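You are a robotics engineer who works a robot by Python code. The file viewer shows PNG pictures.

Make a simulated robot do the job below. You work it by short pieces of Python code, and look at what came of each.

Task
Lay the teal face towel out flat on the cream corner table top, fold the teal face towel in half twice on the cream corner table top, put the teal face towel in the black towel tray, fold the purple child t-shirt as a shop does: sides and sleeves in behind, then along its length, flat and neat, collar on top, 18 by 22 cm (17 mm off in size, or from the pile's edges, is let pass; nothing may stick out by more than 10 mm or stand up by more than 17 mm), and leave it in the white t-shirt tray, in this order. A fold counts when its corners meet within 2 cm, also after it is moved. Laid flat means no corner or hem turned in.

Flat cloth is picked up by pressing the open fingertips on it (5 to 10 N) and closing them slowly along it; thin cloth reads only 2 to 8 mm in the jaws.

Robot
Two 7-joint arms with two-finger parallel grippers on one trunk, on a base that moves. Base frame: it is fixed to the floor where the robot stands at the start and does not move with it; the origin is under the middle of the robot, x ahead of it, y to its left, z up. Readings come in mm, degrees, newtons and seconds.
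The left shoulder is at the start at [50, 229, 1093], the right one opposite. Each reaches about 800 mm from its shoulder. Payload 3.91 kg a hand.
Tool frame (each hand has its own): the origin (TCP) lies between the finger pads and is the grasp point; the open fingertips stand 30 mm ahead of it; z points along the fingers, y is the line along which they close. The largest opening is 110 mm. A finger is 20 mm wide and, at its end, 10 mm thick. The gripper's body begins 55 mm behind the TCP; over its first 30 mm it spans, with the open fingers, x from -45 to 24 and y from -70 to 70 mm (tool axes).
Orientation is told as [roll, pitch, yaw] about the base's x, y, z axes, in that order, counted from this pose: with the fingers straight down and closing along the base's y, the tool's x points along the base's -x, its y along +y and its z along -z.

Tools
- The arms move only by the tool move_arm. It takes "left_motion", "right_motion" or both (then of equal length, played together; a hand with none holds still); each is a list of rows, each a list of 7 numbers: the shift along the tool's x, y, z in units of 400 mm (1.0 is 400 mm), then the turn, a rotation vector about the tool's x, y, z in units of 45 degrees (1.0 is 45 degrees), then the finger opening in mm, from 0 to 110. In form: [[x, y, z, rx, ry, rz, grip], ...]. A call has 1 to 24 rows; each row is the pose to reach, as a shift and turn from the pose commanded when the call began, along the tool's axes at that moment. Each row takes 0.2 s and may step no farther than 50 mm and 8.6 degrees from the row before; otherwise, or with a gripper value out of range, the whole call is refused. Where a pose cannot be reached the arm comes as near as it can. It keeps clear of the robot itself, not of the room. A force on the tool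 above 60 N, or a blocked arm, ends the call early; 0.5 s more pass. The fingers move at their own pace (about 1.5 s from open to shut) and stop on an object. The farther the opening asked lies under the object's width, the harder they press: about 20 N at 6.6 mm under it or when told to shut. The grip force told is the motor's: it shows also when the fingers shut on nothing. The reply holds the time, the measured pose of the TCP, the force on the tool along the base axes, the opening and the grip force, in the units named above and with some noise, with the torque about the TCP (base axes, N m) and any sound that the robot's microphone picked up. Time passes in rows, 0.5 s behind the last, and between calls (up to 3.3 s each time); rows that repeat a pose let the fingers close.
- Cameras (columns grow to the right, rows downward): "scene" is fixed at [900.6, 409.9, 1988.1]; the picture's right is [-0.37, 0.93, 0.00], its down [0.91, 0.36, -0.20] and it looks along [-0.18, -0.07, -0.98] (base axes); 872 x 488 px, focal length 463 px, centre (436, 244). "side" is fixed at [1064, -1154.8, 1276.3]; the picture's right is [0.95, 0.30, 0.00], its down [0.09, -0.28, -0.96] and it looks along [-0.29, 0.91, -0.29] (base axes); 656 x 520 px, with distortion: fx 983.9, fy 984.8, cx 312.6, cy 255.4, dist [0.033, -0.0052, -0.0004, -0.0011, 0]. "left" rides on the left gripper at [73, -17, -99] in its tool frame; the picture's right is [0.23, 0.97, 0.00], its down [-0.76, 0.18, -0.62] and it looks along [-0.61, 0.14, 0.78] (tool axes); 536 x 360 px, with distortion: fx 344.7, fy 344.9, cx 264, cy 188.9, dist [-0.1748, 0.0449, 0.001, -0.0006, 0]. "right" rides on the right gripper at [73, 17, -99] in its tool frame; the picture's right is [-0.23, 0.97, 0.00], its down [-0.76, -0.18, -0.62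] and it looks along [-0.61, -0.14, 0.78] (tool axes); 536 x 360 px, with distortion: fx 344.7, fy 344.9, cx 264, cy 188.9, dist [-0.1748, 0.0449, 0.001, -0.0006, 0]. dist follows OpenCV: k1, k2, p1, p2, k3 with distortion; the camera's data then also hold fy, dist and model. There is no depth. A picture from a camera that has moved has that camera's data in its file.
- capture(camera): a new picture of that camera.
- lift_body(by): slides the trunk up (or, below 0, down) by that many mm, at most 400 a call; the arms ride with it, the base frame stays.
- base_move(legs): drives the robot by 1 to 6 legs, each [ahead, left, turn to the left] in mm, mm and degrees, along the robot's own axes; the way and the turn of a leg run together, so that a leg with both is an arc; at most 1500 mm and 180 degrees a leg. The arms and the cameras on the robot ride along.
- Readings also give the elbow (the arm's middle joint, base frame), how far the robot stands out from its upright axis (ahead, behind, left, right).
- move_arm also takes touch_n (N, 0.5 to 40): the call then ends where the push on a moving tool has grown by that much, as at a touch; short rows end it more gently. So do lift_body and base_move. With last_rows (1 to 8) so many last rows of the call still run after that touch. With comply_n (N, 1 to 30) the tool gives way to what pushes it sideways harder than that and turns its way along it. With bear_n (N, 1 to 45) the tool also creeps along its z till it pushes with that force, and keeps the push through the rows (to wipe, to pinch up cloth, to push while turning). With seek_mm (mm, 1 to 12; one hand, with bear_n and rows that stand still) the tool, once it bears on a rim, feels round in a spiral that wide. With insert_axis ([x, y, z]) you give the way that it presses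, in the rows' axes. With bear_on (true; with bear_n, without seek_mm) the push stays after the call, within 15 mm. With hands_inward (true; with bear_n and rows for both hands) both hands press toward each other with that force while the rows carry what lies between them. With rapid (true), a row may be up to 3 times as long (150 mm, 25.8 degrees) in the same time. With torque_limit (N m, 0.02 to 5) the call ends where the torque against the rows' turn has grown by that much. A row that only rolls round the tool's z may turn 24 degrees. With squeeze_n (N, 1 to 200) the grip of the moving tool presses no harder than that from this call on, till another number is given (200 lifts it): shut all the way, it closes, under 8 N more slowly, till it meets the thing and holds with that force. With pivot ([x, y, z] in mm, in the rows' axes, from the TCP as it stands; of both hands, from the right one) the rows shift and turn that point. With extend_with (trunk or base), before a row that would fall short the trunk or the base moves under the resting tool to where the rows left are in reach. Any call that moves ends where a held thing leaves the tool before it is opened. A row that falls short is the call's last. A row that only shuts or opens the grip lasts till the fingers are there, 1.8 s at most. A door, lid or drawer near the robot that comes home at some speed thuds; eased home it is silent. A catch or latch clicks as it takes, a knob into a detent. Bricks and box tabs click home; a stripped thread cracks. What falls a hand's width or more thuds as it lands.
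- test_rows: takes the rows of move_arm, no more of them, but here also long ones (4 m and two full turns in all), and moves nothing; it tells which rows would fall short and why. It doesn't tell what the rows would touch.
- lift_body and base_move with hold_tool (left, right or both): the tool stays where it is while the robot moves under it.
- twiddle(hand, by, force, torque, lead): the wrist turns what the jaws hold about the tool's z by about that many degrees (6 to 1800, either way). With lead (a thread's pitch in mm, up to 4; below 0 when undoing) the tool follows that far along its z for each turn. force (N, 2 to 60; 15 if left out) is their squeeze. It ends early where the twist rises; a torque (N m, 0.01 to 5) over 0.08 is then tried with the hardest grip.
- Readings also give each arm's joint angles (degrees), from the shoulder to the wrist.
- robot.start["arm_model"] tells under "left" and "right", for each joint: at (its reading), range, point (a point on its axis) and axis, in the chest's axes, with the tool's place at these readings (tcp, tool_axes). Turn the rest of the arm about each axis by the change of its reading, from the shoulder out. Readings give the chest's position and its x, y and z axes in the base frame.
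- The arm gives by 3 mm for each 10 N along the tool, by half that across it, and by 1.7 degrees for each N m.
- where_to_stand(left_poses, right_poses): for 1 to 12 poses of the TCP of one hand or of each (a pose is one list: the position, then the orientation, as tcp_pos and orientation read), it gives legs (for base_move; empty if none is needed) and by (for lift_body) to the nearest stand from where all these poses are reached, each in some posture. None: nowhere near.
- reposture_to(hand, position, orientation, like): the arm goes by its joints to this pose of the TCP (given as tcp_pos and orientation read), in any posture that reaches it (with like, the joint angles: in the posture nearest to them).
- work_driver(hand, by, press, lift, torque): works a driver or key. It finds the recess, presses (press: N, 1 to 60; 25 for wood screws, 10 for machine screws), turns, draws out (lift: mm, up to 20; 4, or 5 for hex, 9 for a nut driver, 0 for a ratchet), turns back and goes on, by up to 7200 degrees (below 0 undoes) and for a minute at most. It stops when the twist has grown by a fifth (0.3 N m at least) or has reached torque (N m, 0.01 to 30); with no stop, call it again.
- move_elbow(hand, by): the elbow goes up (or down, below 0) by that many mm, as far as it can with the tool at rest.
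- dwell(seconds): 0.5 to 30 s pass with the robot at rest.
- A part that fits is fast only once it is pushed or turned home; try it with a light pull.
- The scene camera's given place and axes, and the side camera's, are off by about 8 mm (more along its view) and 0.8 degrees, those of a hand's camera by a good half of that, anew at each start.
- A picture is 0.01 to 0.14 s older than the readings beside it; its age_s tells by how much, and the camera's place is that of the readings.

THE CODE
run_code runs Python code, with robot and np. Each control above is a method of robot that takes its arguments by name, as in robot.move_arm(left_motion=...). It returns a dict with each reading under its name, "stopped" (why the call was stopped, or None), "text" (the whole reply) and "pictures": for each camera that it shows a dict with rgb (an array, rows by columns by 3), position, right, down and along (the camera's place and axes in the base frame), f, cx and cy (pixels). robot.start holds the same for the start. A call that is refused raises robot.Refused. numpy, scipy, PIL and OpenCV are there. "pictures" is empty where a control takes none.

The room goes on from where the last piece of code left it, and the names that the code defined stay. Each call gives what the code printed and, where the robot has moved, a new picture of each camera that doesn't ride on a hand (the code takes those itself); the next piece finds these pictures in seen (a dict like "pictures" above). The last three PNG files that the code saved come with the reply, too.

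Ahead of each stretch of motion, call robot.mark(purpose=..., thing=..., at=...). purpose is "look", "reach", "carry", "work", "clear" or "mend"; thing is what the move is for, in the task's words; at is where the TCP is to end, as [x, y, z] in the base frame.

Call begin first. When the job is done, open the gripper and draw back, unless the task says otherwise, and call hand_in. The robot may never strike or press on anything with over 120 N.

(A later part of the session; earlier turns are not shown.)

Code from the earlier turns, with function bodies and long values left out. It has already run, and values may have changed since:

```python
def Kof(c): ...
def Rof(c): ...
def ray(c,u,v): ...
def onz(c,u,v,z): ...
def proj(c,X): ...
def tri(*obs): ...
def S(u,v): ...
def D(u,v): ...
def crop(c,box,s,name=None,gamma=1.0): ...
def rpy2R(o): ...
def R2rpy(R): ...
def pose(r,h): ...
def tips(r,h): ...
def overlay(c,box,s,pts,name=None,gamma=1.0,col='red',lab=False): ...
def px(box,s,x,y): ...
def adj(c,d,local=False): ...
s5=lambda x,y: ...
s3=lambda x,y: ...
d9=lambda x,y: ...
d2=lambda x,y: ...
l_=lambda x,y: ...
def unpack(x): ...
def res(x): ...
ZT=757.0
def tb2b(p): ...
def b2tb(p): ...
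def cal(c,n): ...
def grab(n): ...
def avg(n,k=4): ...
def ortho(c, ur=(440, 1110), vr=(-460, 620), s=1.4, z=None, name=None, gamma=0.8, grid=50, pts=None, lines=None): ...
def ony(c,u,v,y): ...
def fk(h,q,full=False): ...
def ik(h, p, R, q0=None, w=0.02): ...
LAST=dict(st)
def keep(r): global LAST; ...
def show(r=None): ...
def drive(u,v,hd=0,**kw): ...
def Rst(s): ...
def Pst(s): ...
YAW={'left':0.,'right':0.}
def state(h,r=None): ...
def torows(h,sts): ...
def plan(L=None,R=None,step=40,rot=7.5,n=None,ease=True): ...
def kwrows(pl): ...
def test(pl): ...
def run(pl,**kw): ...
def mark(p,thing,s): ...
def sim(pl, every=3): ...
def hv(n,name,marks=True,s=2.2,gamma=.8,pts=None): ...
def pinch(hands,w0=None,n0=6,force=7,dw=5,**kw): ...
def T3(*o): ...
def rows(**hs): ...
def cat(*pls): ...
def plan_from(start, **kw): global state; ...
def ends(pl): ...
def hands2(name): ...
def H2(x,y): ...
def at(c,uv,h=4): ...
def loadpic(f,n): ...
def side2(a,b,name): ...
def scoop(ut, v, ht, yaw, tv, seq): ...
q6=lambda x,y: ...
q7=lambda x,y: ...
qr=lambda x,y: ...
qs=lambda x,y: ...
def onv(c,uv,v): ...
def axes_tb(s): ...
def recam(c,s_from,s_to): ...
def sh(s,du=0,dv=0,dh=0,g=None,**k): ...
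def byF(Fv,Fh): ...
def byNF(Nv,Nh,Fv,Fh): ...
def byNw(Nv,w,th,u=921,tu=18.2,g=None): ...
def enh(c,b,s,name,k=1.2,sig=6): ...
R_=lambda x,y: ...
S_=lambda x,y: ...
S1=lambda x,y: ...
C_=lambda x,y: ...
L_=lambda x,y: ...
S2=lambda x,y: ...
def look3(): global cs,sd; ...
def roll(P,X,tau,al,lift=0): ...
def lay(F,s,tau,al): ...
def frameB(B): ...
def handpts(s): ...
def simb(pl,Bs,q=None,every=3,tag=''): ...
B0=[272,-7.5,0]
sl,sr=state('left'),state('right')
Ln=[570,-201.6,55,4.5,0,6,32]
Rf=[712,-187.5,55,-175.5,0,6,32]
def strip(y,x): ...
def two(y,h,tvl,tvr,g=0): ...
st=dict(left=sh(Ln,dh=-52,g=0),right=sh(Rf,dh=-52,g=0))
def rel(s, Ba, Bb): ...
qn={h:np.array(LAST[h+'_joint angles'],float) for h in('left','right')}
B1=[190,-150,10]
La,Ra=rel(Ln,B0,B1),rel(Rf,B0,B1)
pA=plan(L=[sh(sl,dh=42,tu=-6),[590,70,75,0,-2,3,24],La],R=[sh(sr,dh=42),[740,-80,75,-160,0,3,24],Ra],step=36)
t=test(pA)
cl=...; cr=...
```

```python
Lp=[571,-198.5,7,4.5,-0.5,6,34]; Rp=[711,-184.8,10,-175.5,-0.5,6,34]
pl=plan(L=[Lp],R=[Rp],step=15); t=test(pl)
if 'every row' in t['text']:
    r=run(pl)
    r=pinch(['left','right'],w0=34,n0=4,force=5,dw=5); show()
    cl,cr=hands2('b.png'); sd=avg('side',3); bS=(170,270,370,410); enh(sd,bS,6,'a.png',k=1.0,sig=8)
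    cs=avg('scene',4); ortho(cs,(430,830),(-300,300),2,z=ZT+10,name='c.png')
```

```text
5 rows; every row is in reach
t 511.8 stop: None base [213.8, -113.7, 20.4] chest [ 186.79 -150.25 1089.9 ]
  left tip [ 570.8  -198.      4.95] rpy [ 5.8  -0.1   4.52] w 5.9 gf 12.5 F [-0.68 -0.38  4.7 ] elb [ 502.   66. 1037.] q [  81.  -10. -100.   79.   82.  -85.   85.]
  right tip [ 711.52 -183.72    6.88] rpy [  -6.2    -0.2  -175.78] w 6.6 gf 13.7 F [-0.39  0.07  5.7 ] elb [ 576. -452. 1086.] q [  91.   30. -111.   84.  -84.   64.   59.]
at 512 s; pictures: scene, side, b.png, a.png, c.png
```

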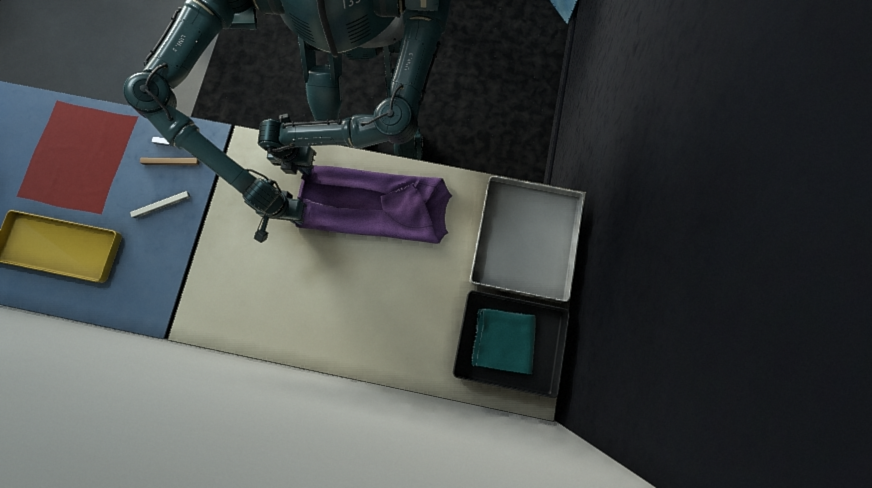

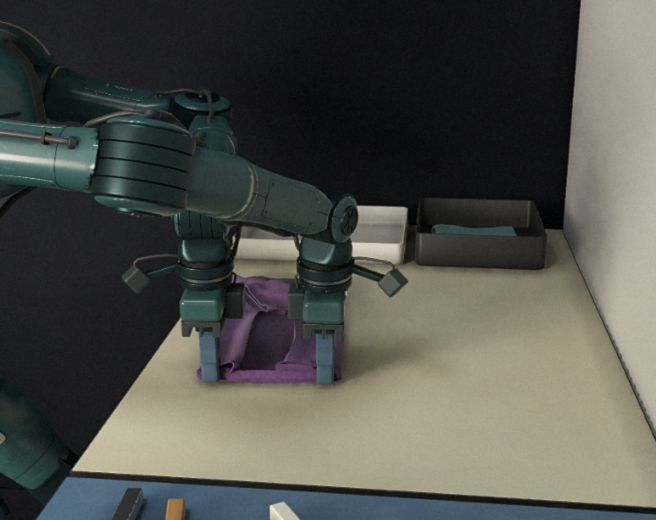

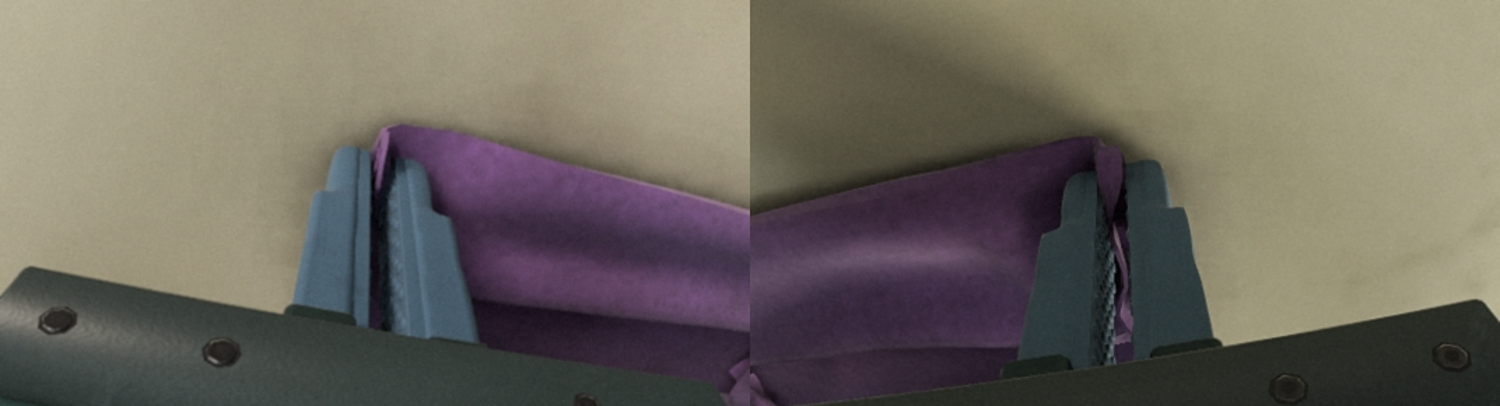

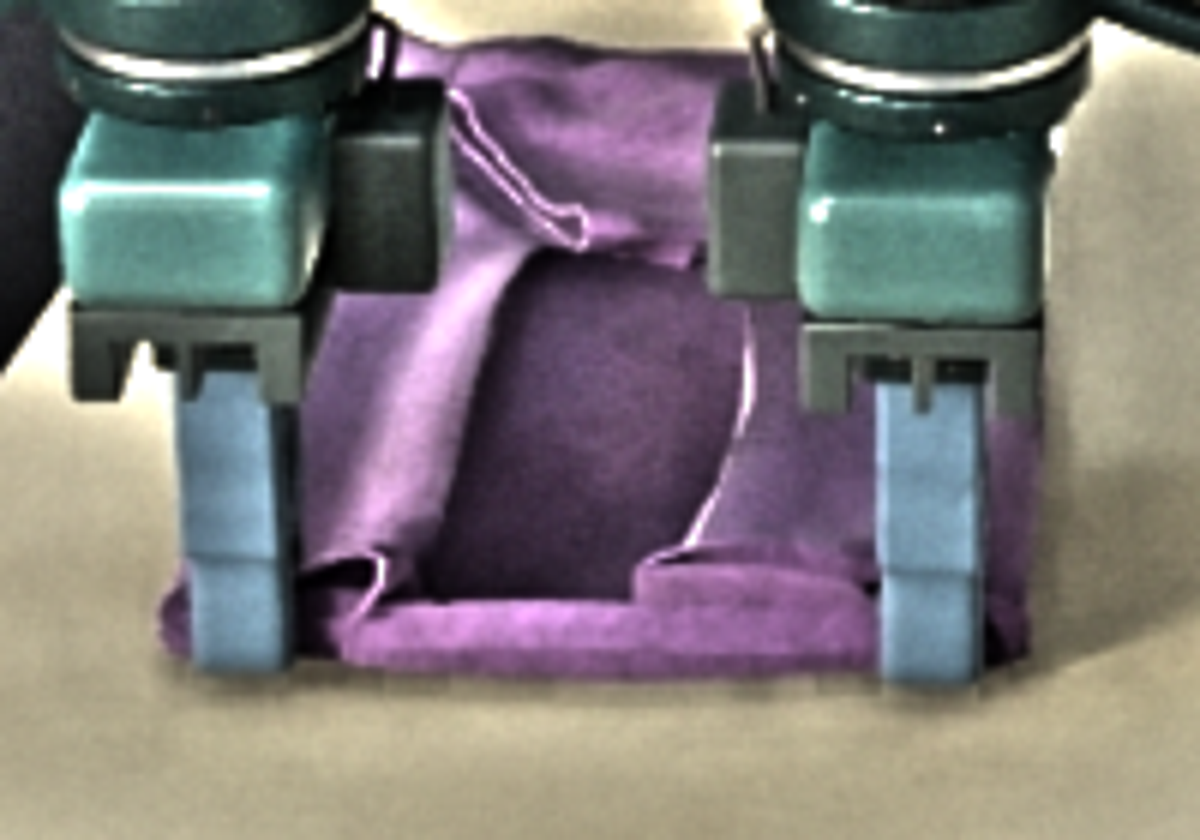

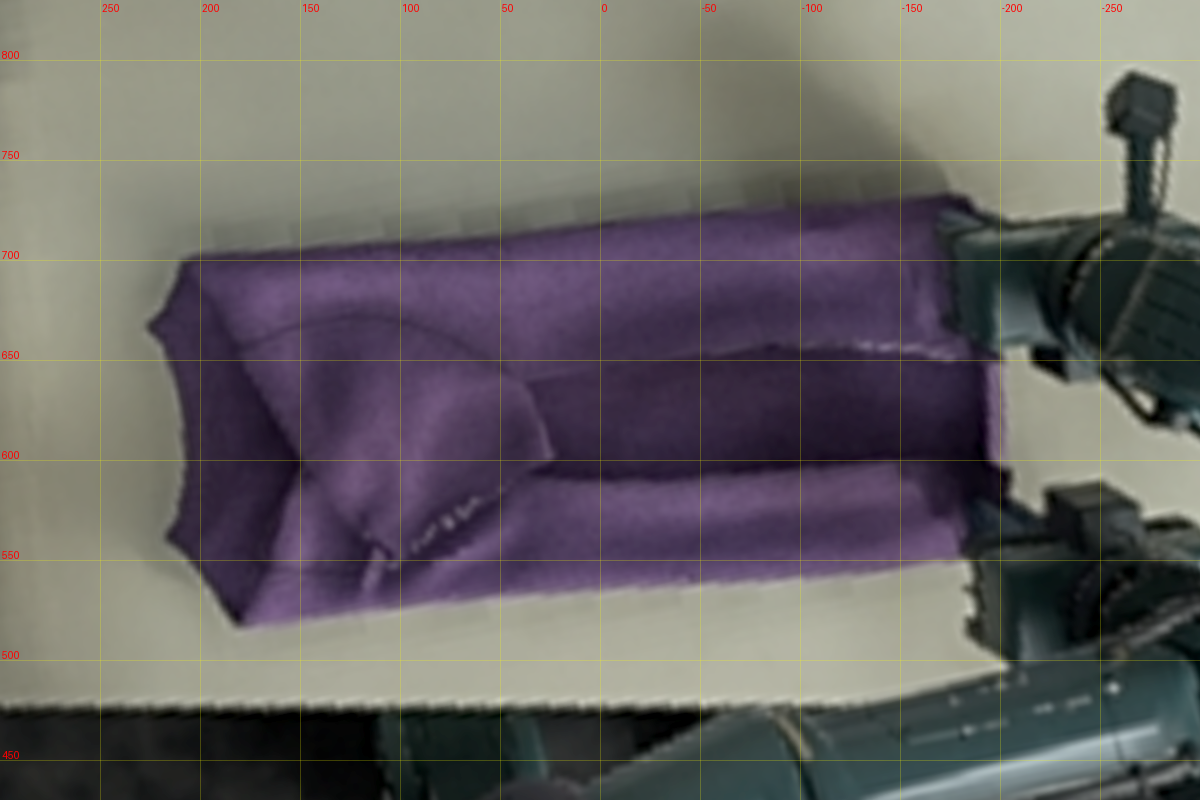

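```python
def strip(y,x): return np.array([643,-220.5])+y*np.array([-.078,.997])+x*np.array([.997,.078])
def two(y,h,tvl,tvr,g=0,dx=0): return [*strip(y,-70.5+dx),h,4.5,0,tvl,g],[*strip(y,71+dx),h+2,-175.5,0,tvr,g]
W=[two(40,38,12,12),two(95,112,15,18),two(185,152,2,16),two(278,134,-25,10)]
pF1=plan(L=[w[0] for w in W],R=[w[1] for w in W],step=26)
t=test(pF1); qn={h:np.array(LAST[h+'_joint angles'],float) for h in('left','right')}
B1r=[187,-150.5,10]; q=simb(pF1,B1r,qn,every=100,tag='F1')
for B3 in ([165,100,32],[160,110,33],[150,110,30]):
    q2=simb(rows(left=[W[-1][0]]*6,right=[W[-1][1]]*6),np.linspace(B1r,B3,6),q,every=100,tag='hold')
    W2=[two(355,80,-24,-15),two(389,36,-22,-22),two(405,60,-10,-10),two(408,5,-6,-6),two(400,130,-10,-10),two(440,260,-5,-5),([573,400,270,0,0,15,0],[715,400,270,-180,0,15,0]),([573,535,215,0,0,38,0],[715,535,215,-180,0,38,0]),([573,430,130,0,0,38,0],[715,430,130,-180,0,38,0]),([573,358,28,0,0,35,0],[715,358,28,-180,0,35,0])]
    pT=plan_from(ends(pF1),L=[w[0] for w in W2],R=[w[1] for w in W2],step=45)
    q2=simb(pT,B3,q2,every=0 if B3[0]!=165 else 3,tag='T')
```

```text
15 rows; every row is in reach
F1 0 gap 34  l q[  82  -11 -100   79   83  -88   85] e0 elb[503  60 290] r q[  91   31 -110   86  -83   63   58] e0 elb[ 572 -461  335]
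F1 14 gap 59  l q[ 79  55 -78 115 103 -77  53] e0 elb[341 357 305] r q[  98  -10 -101   49  -72   76   62] e0 elb[ 559 -245  372]
F1 min gap 34, left elbow v max 357, err 0
hold 0 gap 59  l q[ 79  55 -78 115 103 -77  53] e0 elb[341 357 305] r q[  98  -10 -101   49  -72   76   62] e0 elb[ 559 -245  372]
hold 5 gap 59  l q[ 84 -14 -85  79  95 -74  64] e0 elb[386 394 307] r q[ 110   72 -110  112  -81   77   66] e0 elb[ 576 -253  368]
hold min gap 59, left elbow v max 397, err 0
T 0 gap 55  l q[ 84 -13 -85  80  95 -74  63] e0 elb[384 402 305] r q[ 109   67 -110  110  -82   79   69] e0 elb[ 588 -235  375]
T 3 gap 38  l q[ 79  -2 -89  86  93 -71  58] e0 elb[359 457 277] r q[ 102   37 -115   93  -83   88   80] e0 elb[636 -81 380]
T 6 gap 38  l q[ 84  -2 -94  87  89 -78  61] e0 elb[363 456 300] r q[  98   33 -113   89  -83   82   81] e0 elb[638 -58 367]
T 9 gap 38  l q[ 86  -3 -92  87  91 -80  62] e0 elb[366 453 313] r q[ 101   35 -111   91  -82   84   80] e0 elb[636 -67 379]
T 12 gap 38  l q[ 98  -2 -81  85 102 -92  62] e0 elb[362 455 382] r q[ 113   33 -105   87  -72   97   78] e0 elb[623 -66 434]
T 15 gap 38  l q[ 105    4  -82   79  101 -104   48] e0 elb[339 480 421] r q[ 112   20 -100   66  -70   94   75] e0 elb[611   3 445]
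T 18 gap 38  l q[ 108   11  -91   75   89 -107   30] e0 elb[315 507 432] r q[106   3 -95  37 -69  81  67] e0 elb[581  94 418]
T 21 gap 38  l q[ 104   14 -104   80   73 -102   29] e0 elb[307 527 408] r q[ 94  -4 -91  29 -68  59  60] e0 elb[568 129 358]
T 24 gap 38  l q[  96    2 -106   81   72 -103   45] e0 elb[353 478 364] r q[ 90  23 -98  69 -76  45  73] e0 elb[632   0 333]
T 27 gap 38  l q[  86   -7 -109   74   69  -98   52] e0 elb[374 434 307] r q[  83   31 -103   76  -81   39   72] e0 elb[636 -44 299]
T min gap 35, left elbow v max 527, err 0
hold 0 gap 59  l q[ 79  55 -78 115 103 -77  53] e0 elb[341 357 305] r q[  98  -10 -101   49  -72   76   62] e0 elb[ 559 -245  372]
hold 5 gap 59  l q[ 84 -18 -85  75  96 -74  62] e0 elb[380 390 308] r q[ 110   75 -110  112  -82   78   64] e0 elb[ 567 -249  363]
hold min gap 59, left elbow v max 395, err 0
T min gap 38, left elbow v max 526, err 0
hold 0 gap 59  l q[ 79  55 -78 115 103 -77  53] e0 elb[341 357 305] r q[  98  -10 -101   49  -72   76   62] e0 elb[ 559 -245  372]
hold 5 gap 59  l q[ 84 -15 -84  75  96 -74  63] e0 elb[383 392 308] r q[ 109   69 -109  107  -80   77   62] e0 elb[ 558 -244  371]
hold min gap 59, left elbow v max 397, err 0
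T min gap 22, left elbow v max 530, err 3
at 512 s; pictures: scene, side
```

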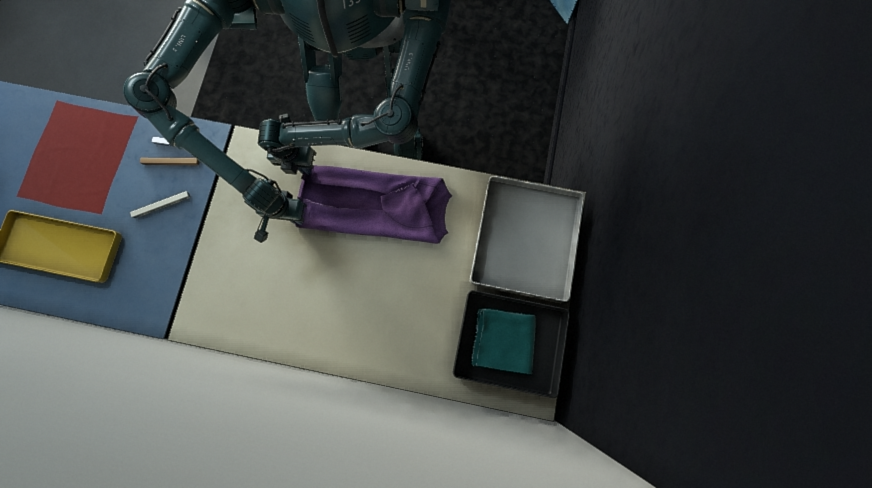

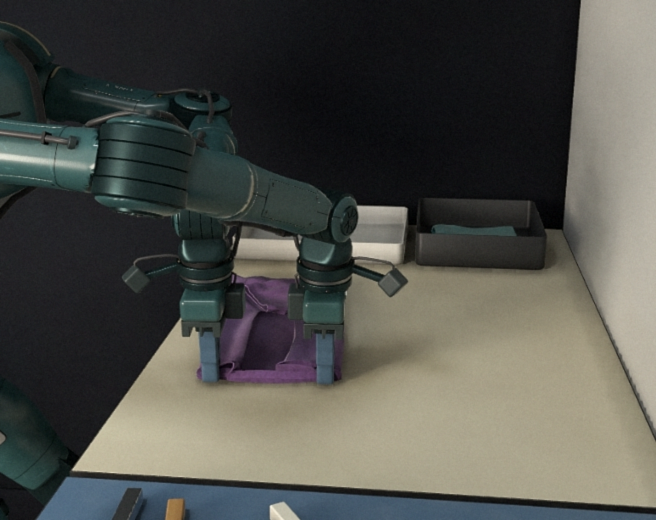

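```python
mark('work','purple child t-shirt: fold it along its length',W[-1][1])
r=run(pF1); show()
sd=avg('side',3); bS=(170,150,400,390); enh(sd,bS,4.5,'a.png',k=1.0,sig=8)
cs=avg('scene',4); ortho(cs,(430,830),(-300,300),2,z=ZT+10,name='c.png'); cl,cr=hands2('b.png')
```

```text
t 515.2 stop: None base [213.8, -113.7, 20.4] chest [ 187.53 -150.08 1087.9 ]
  left tip [551.76  50.83 131.87] rpy [-24.7    2.3    4.02] w 4.7 gf 19.6 F [-0.51 -0.01 -0.2 ] elb [ 344.  356. 1058.] q [ 80.  55. -78. 115. 103. -78.  53.]
  right tip [689.83  62.59 132.43] rpy [  -9.7     0.8  -175.28] w 6.2 gf 12.1 F [0.47 0.93 0.2 ] elb [ 560. -245. 1124.] q [  98.  -10. -101.   50.  -73.   77.   63.]
at 515 s; pictures: scene, side, a.png, c.png, b.png
```

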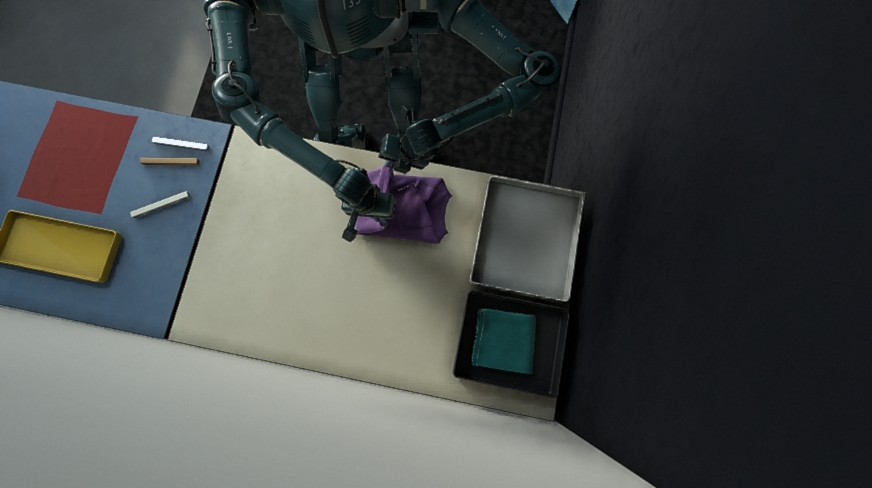

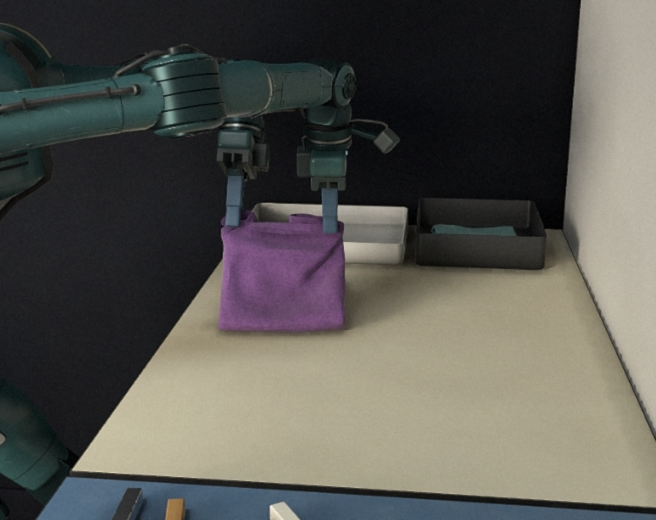

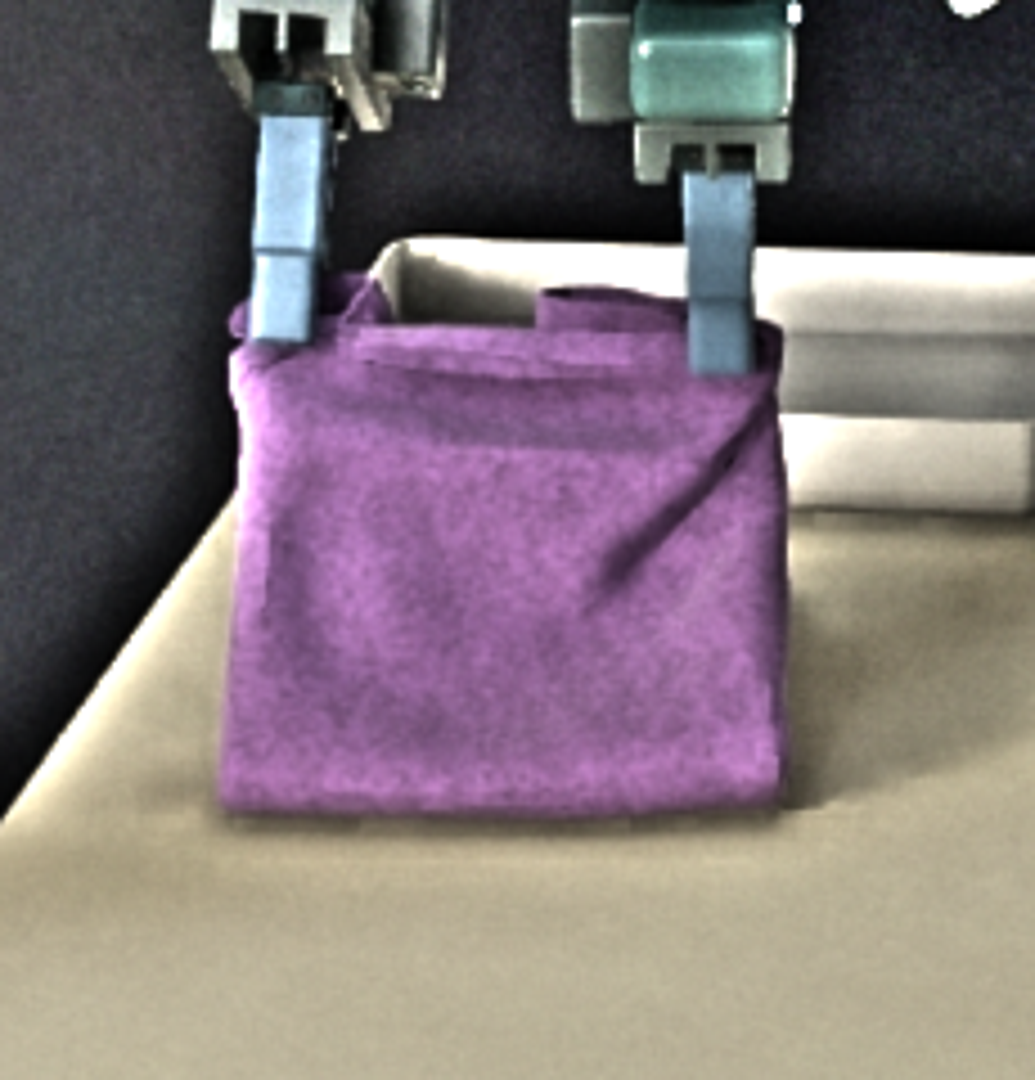

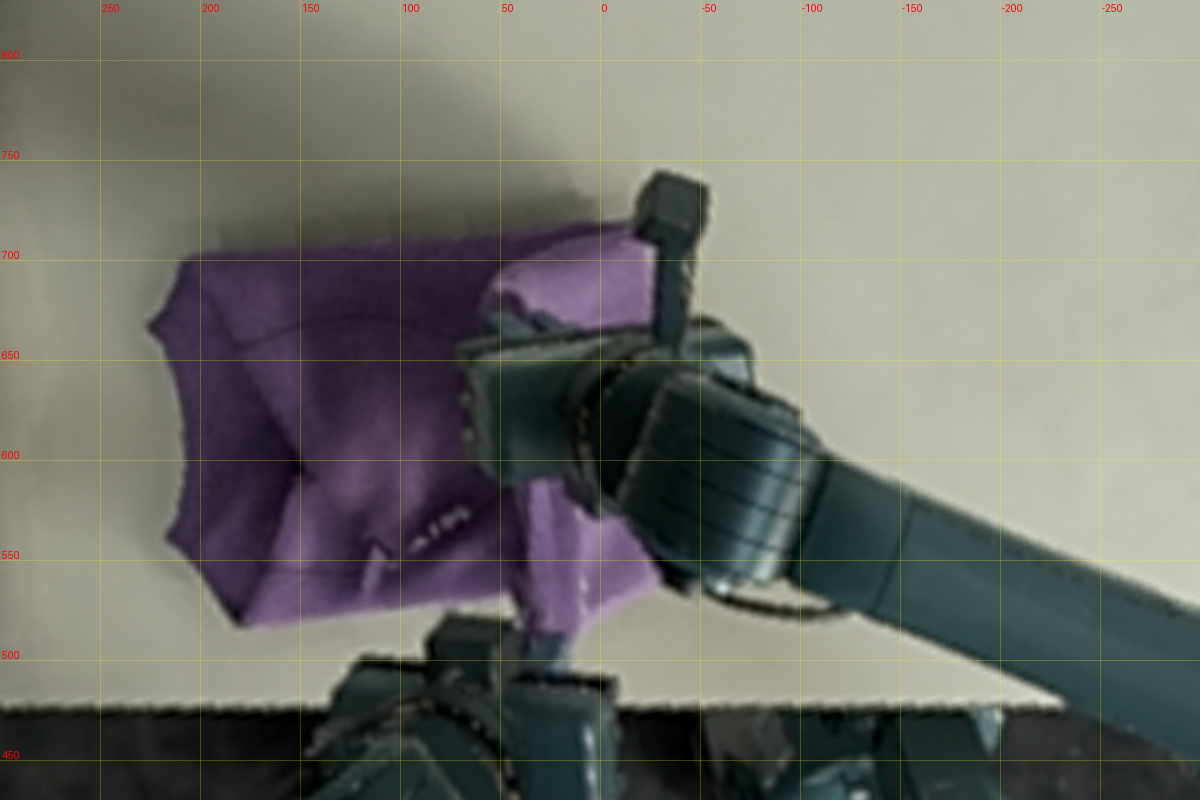

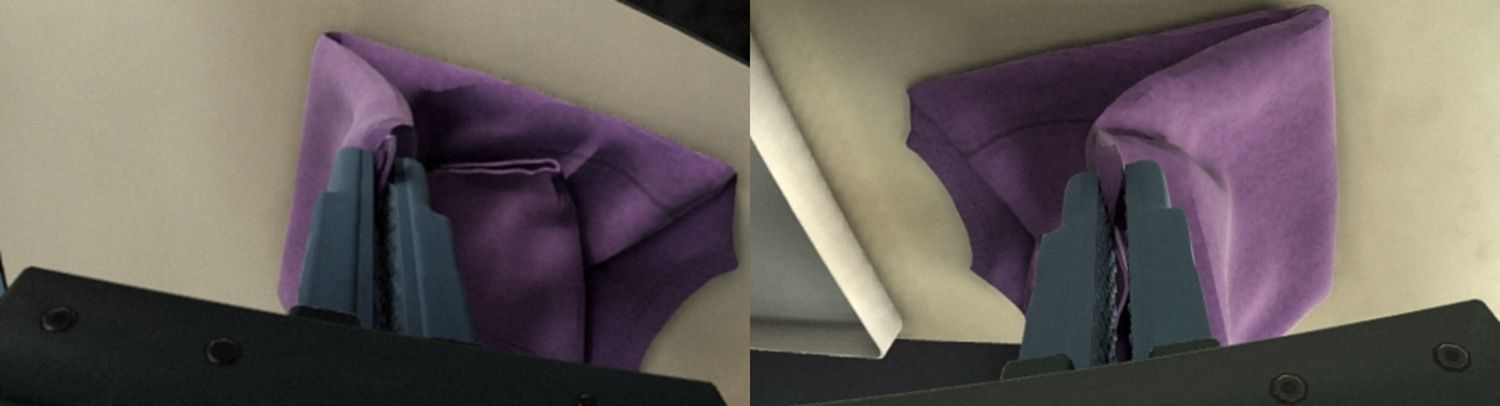

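```python
B3=[165,100,32]
mark('work','purple child t-shirt: fold it along its length',list(state('right')))
r=drive(*B3,hold_tool='both'); show(); print(r['text'][:300]); print(state('left').round(1),state('right').round(1))
cs=avg('scene',4); ortho(cs,(430,830),(-300,300),2,z=ZT+10,name='c.png'); cl,cr=hands2('b.png')
```

```text
t 521.1 stop: None base [142.7, 128.9, 41.8] chest [ 162.27   99.54 1089.6 ]
  left tip [550.61  48.89 131.68] rpy [-24.8    2.     3.82] w 4.7 gf 19.3 F [-0.12 -0.08 -0.6 ] elb [ 386.  390. 1058.] q [ 83. -15. -84.  78.  95. -75.  64.]
  right tip [689.88  59.56 132.35] rpy [  -9.9     1.   -175.38] w 6.2 gf 12.0 F [-0.13  0.94  0.4 ] elb [ 572. -254. 1122.] q [ 109.   71. -110.  112.  -82.   77.   66.]
clock: 521.1
left_tcp_pos: [530.9, 158.8, 915.9]
left_orientation: [-24.8, 2.0, 14.1]
left_force: [-0.1, -0.1, -0.6]
left_moment: [0.03, -0.01, 0.0]
left_grip_width: 4.7
left_grasp_force: 19.3
left_joint angles: [83.4, -14.9, -83.8, 77.7, 94.8, -74.9, 63.5]
left_elbow: [309.9, 452.9, 1058.1]
right_t
[550.6  48.9 131.7   4.3  -0.2 -24.9   0. ] [ 689.9   59.6  132.4 -175.3    0.2    9.9    0. ]
at 521 s; pictures: scene, side, c.png, b.png
```

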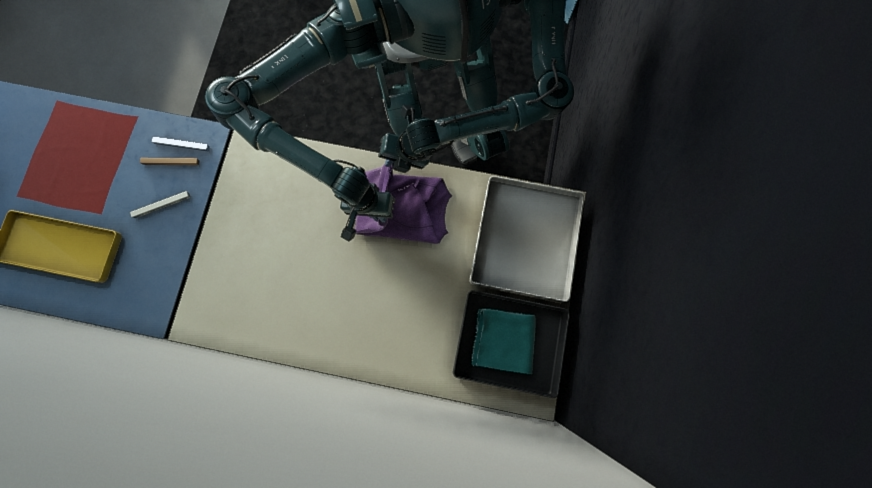

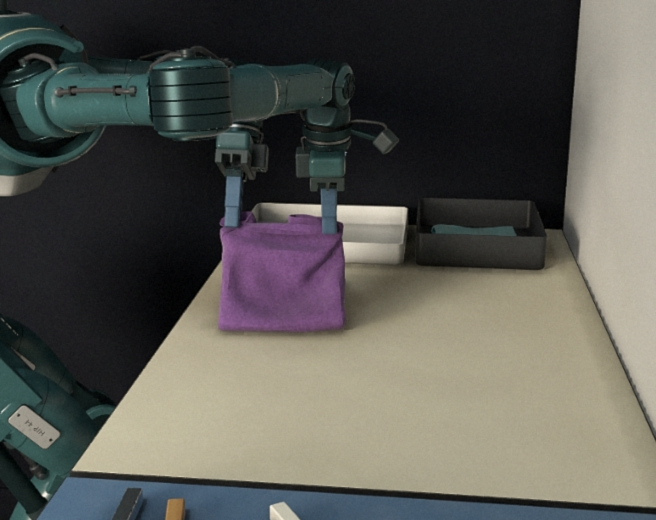

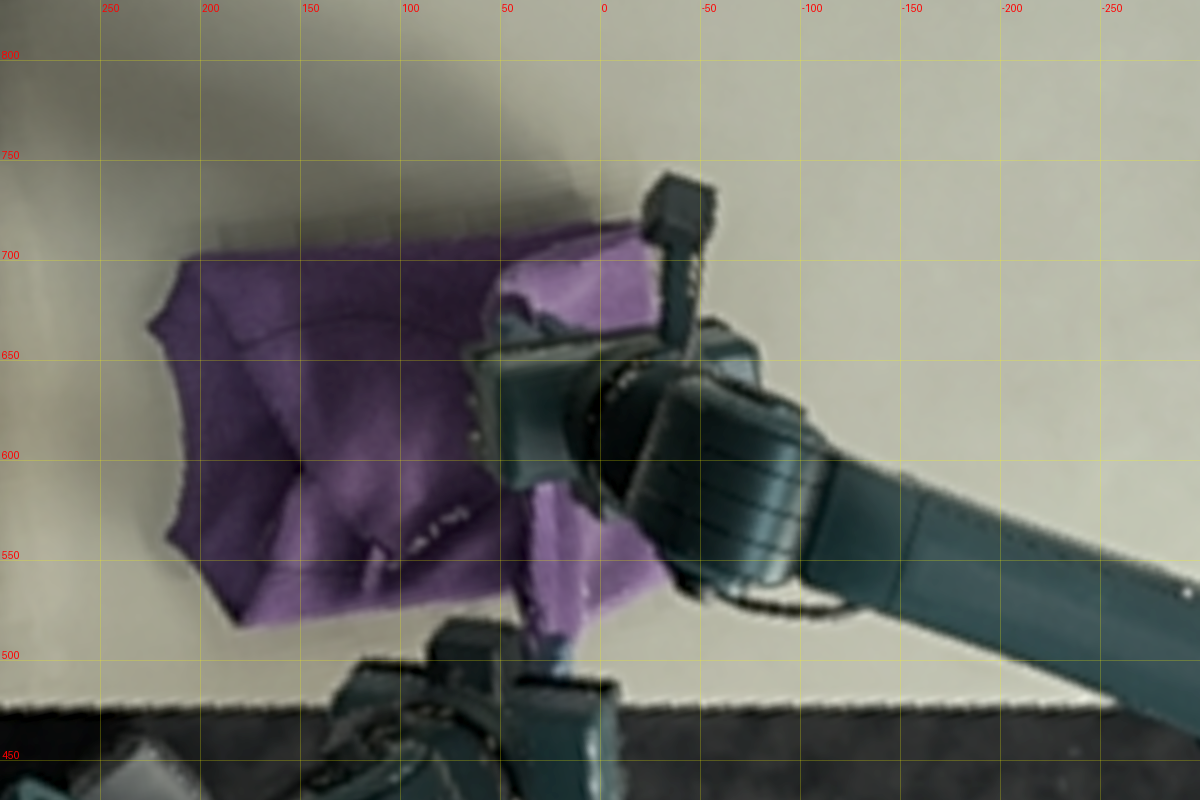

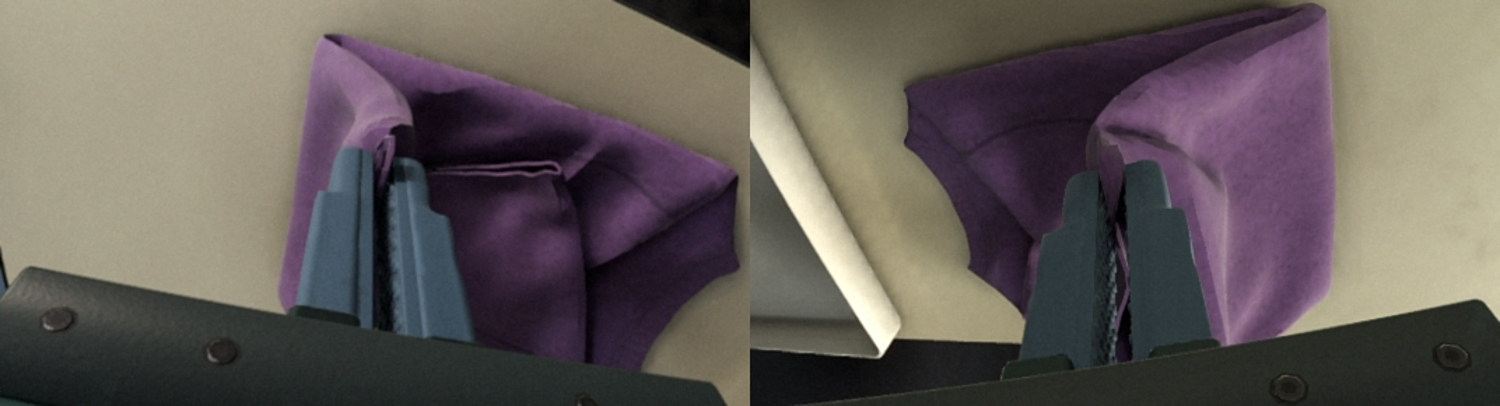

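```python
B3r=[162.3,99.5,31.5,1090]
W=[two(342,95,-26,-10,dx=-1),two(389,35,-30,-30,dx=-1.5)]
pF2=plan(L=[w[0] for w in W],R=[w[1] for w in W],step=18)
t=test(pF2); q=simb(pF2,B3r,None,every=100)
if 'every row' in t['text']:
    mark('work','purple child t-shirt: fold it along its length',W[-1][1])
    r=run(pF2); show()
    sd=avg('side',3); bS=(190,210,390,360); enh(sd,bS,6,'a.png',k=1.0,sig=8)
    cs=avg('scene',4); ortho(cs,(480,760),(-80,300),3,z=ZT+15,name='c.png'); cl,cr=hands2('b.png')
```

```text
11 rows; every row is in reach
 0 gap 55  l q[ 83 -13 -84  79  95 -75  63] e0 elb[384 397 299] r q[ 109   68 -110  111  -82   78   67] e0 elb[ 580 -243  370]
 10 gap 38  l q[ 72   6 -88  87  92 -67  49] e0 elb[330 486 235] r q[  95   19 -118   73  -81   95   78] e0 elb[624  13 347]
 min gap 38, left elbow v max 486, err 0
t 523.8 stop: None base [142.7, 129.0, 41.8] chest [ 162.22   99.85 1089.8 ]
  left tip [540.64 161.94  35.22] rpy [-29.9    2.4    3.72] w 4.7 gf 19.7 F [ 0.03 -0.41 -0.4 ] elb [330. 485. 991.] q [ 71.   6. -87.  86.  93. -68.  49.]
  right tip [681.8  173.    37.16] rpy [  29.7    -1.9  -175.78] w 5.1 gf 19.8 F [-0.72 -0.58  0.4 ] elb [ 625.   11. 1103.] q [  94.   20. -118.   74.  -82.   96.   78.]
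at 524 s; pictures: scene, side, a.png, c.png, b.png
```

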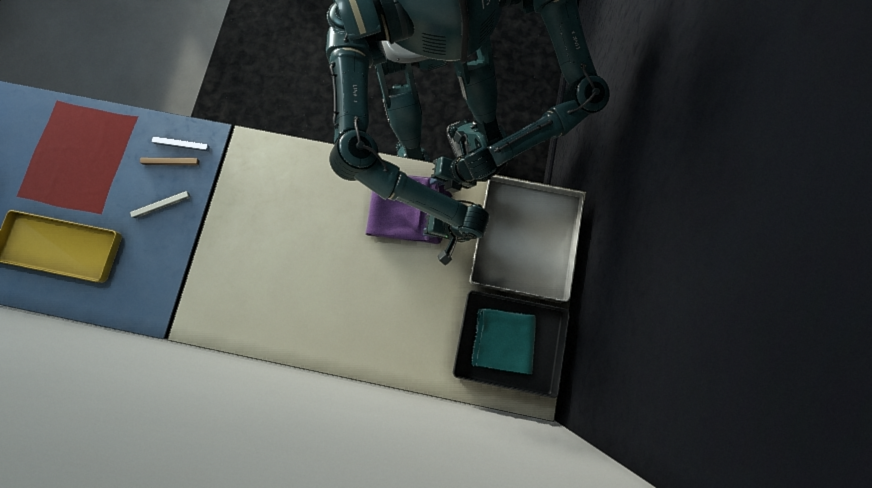

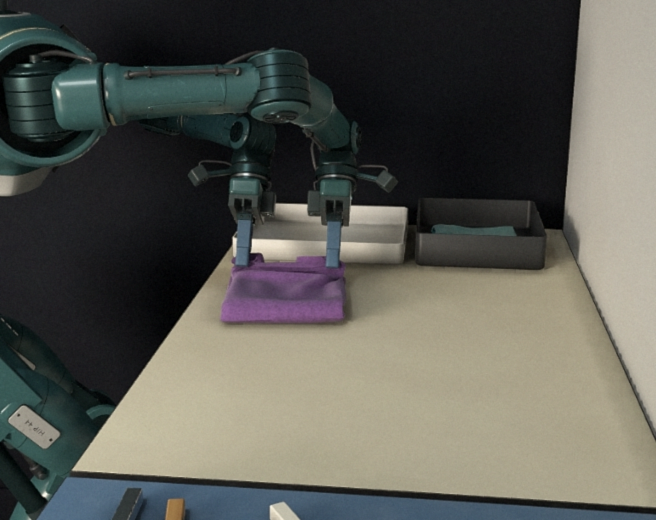

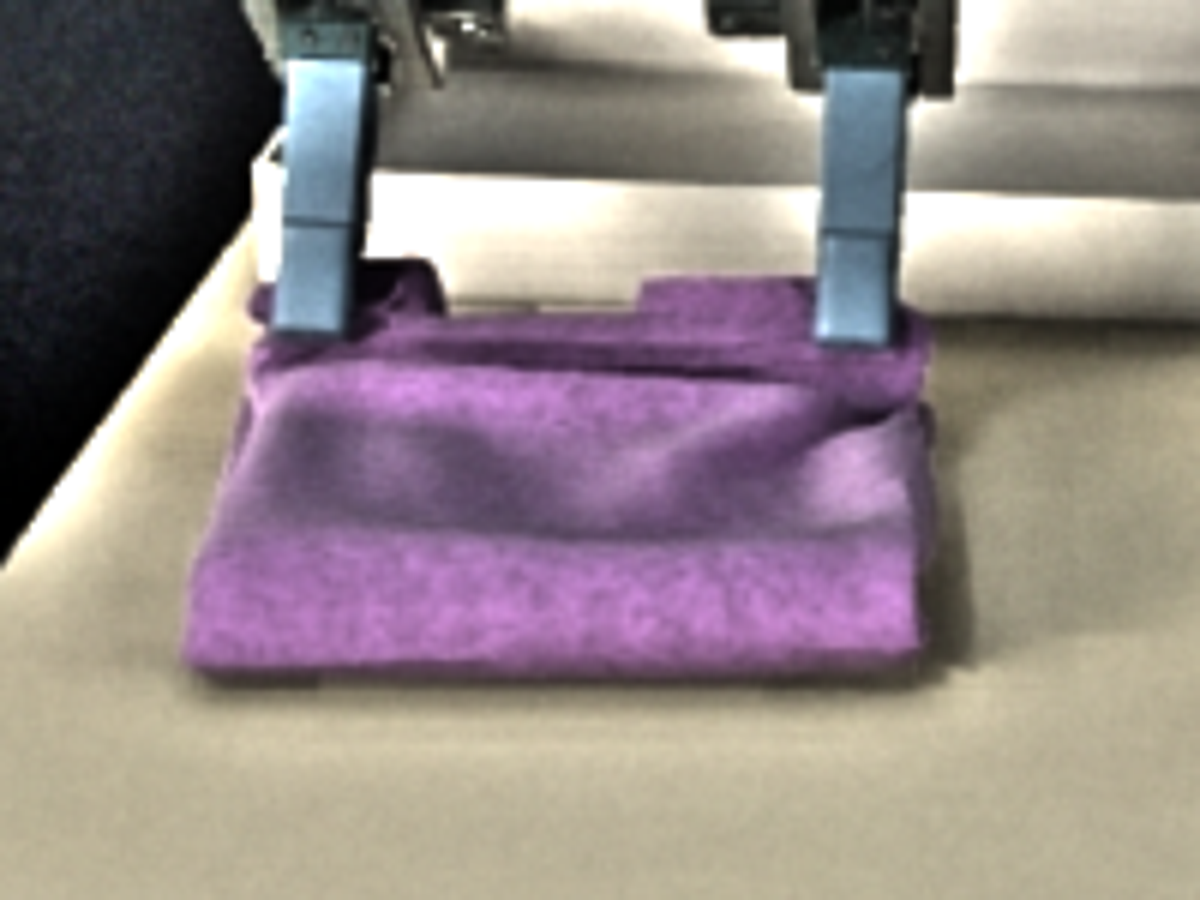

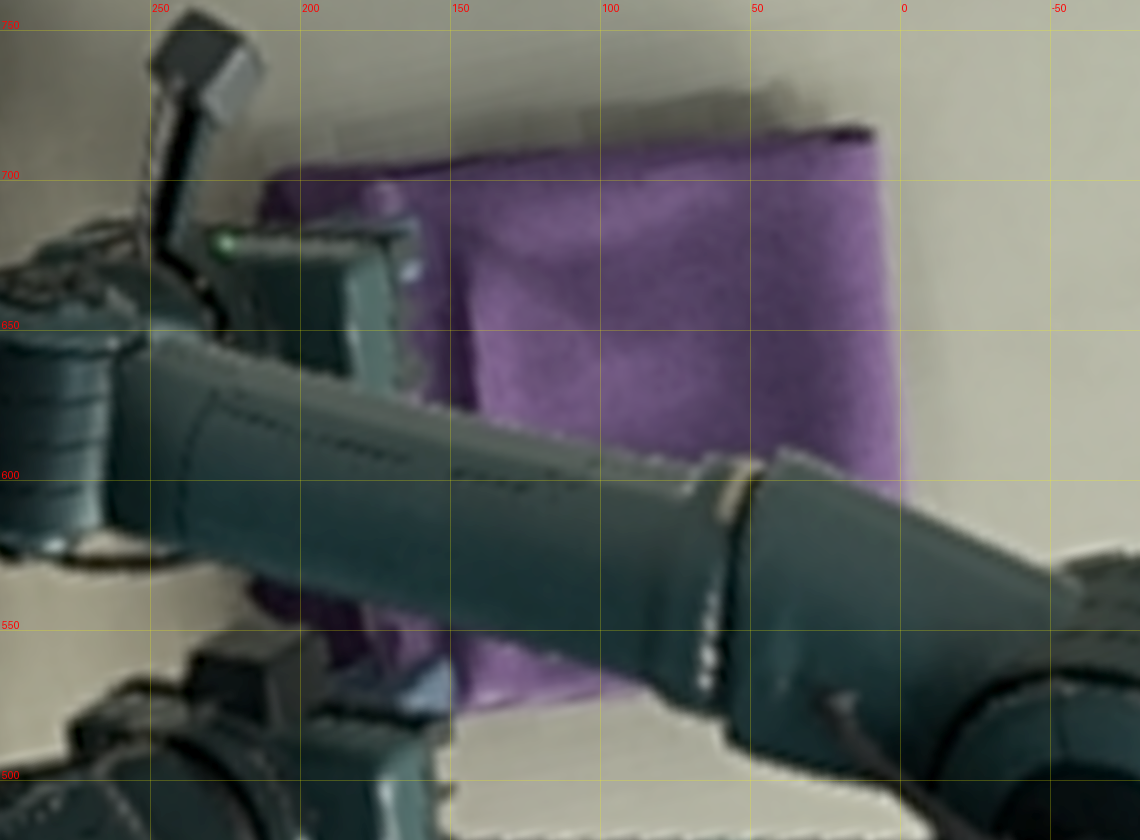

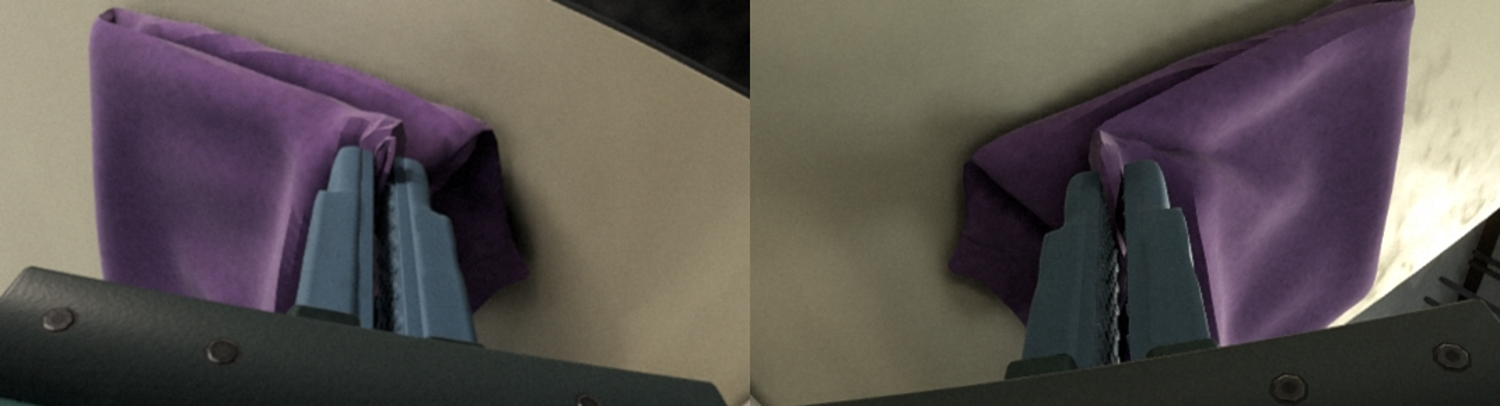

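```python
sl,sr=state('left'),state('right')
p0=rows(left=[sh(sl,g=22)],right=[sh(sr,g=22)])
W=[two(412,58,-24,-24,g=28,dx=-1.5),two(414,66,-9,-9,g=46,dx=-1.5)]
p1=plan_from(ends(p0),L=[w[0] for w in W],R=[w[1] for w in W],step=14)
pl=cat(p0,p1); t=test(pl); q=simb(pl,B3r,None,every=0)
if 'every row' in t['text']:
    mark('clear','purple child t-shirt',W[-1][1])
    r=run(pl); show()
    sd=avg('side',3); bS=(190,210,390,360); enh(sd,bS,6,'a.png',k=1.0,sig=8)
    cs=avg('scene',4); ortho(cs,(480,760),(-80,300),3,z=ZT+15,name='c.png'); cl,cr=hands2('b.png')
```

```text
7 rows; every row is in reach
 min gap 36, left elbow v max 494, err 0
t 530.7 stop: None base [142.7, 129.0, 41.8] chest [ 162.22   99.85 1089.3 ]
  left tip [539.36 186.5   65.98] rpy [-9.1   0.4   4.62] w 46.0 gf 0.0 F [-0.37 -0.34  0.1 ] elb [ 358.  462. 1052.] q [ 83.  -1. -92.  88.  88. -80.  61.]
  right tip [680.32 198.01  68.4 ] rpy [   9.3    -1.3  -175.78] w 46.0 gf 0.1 F [-0.67  0.22 -0.2 ] elb [ 633.  -51. 1124.] q [  99.   32. -112.   87.  -82.   83.   80.]
at 531 s; pictures: scene, side, a.png, c.png, b.png
```

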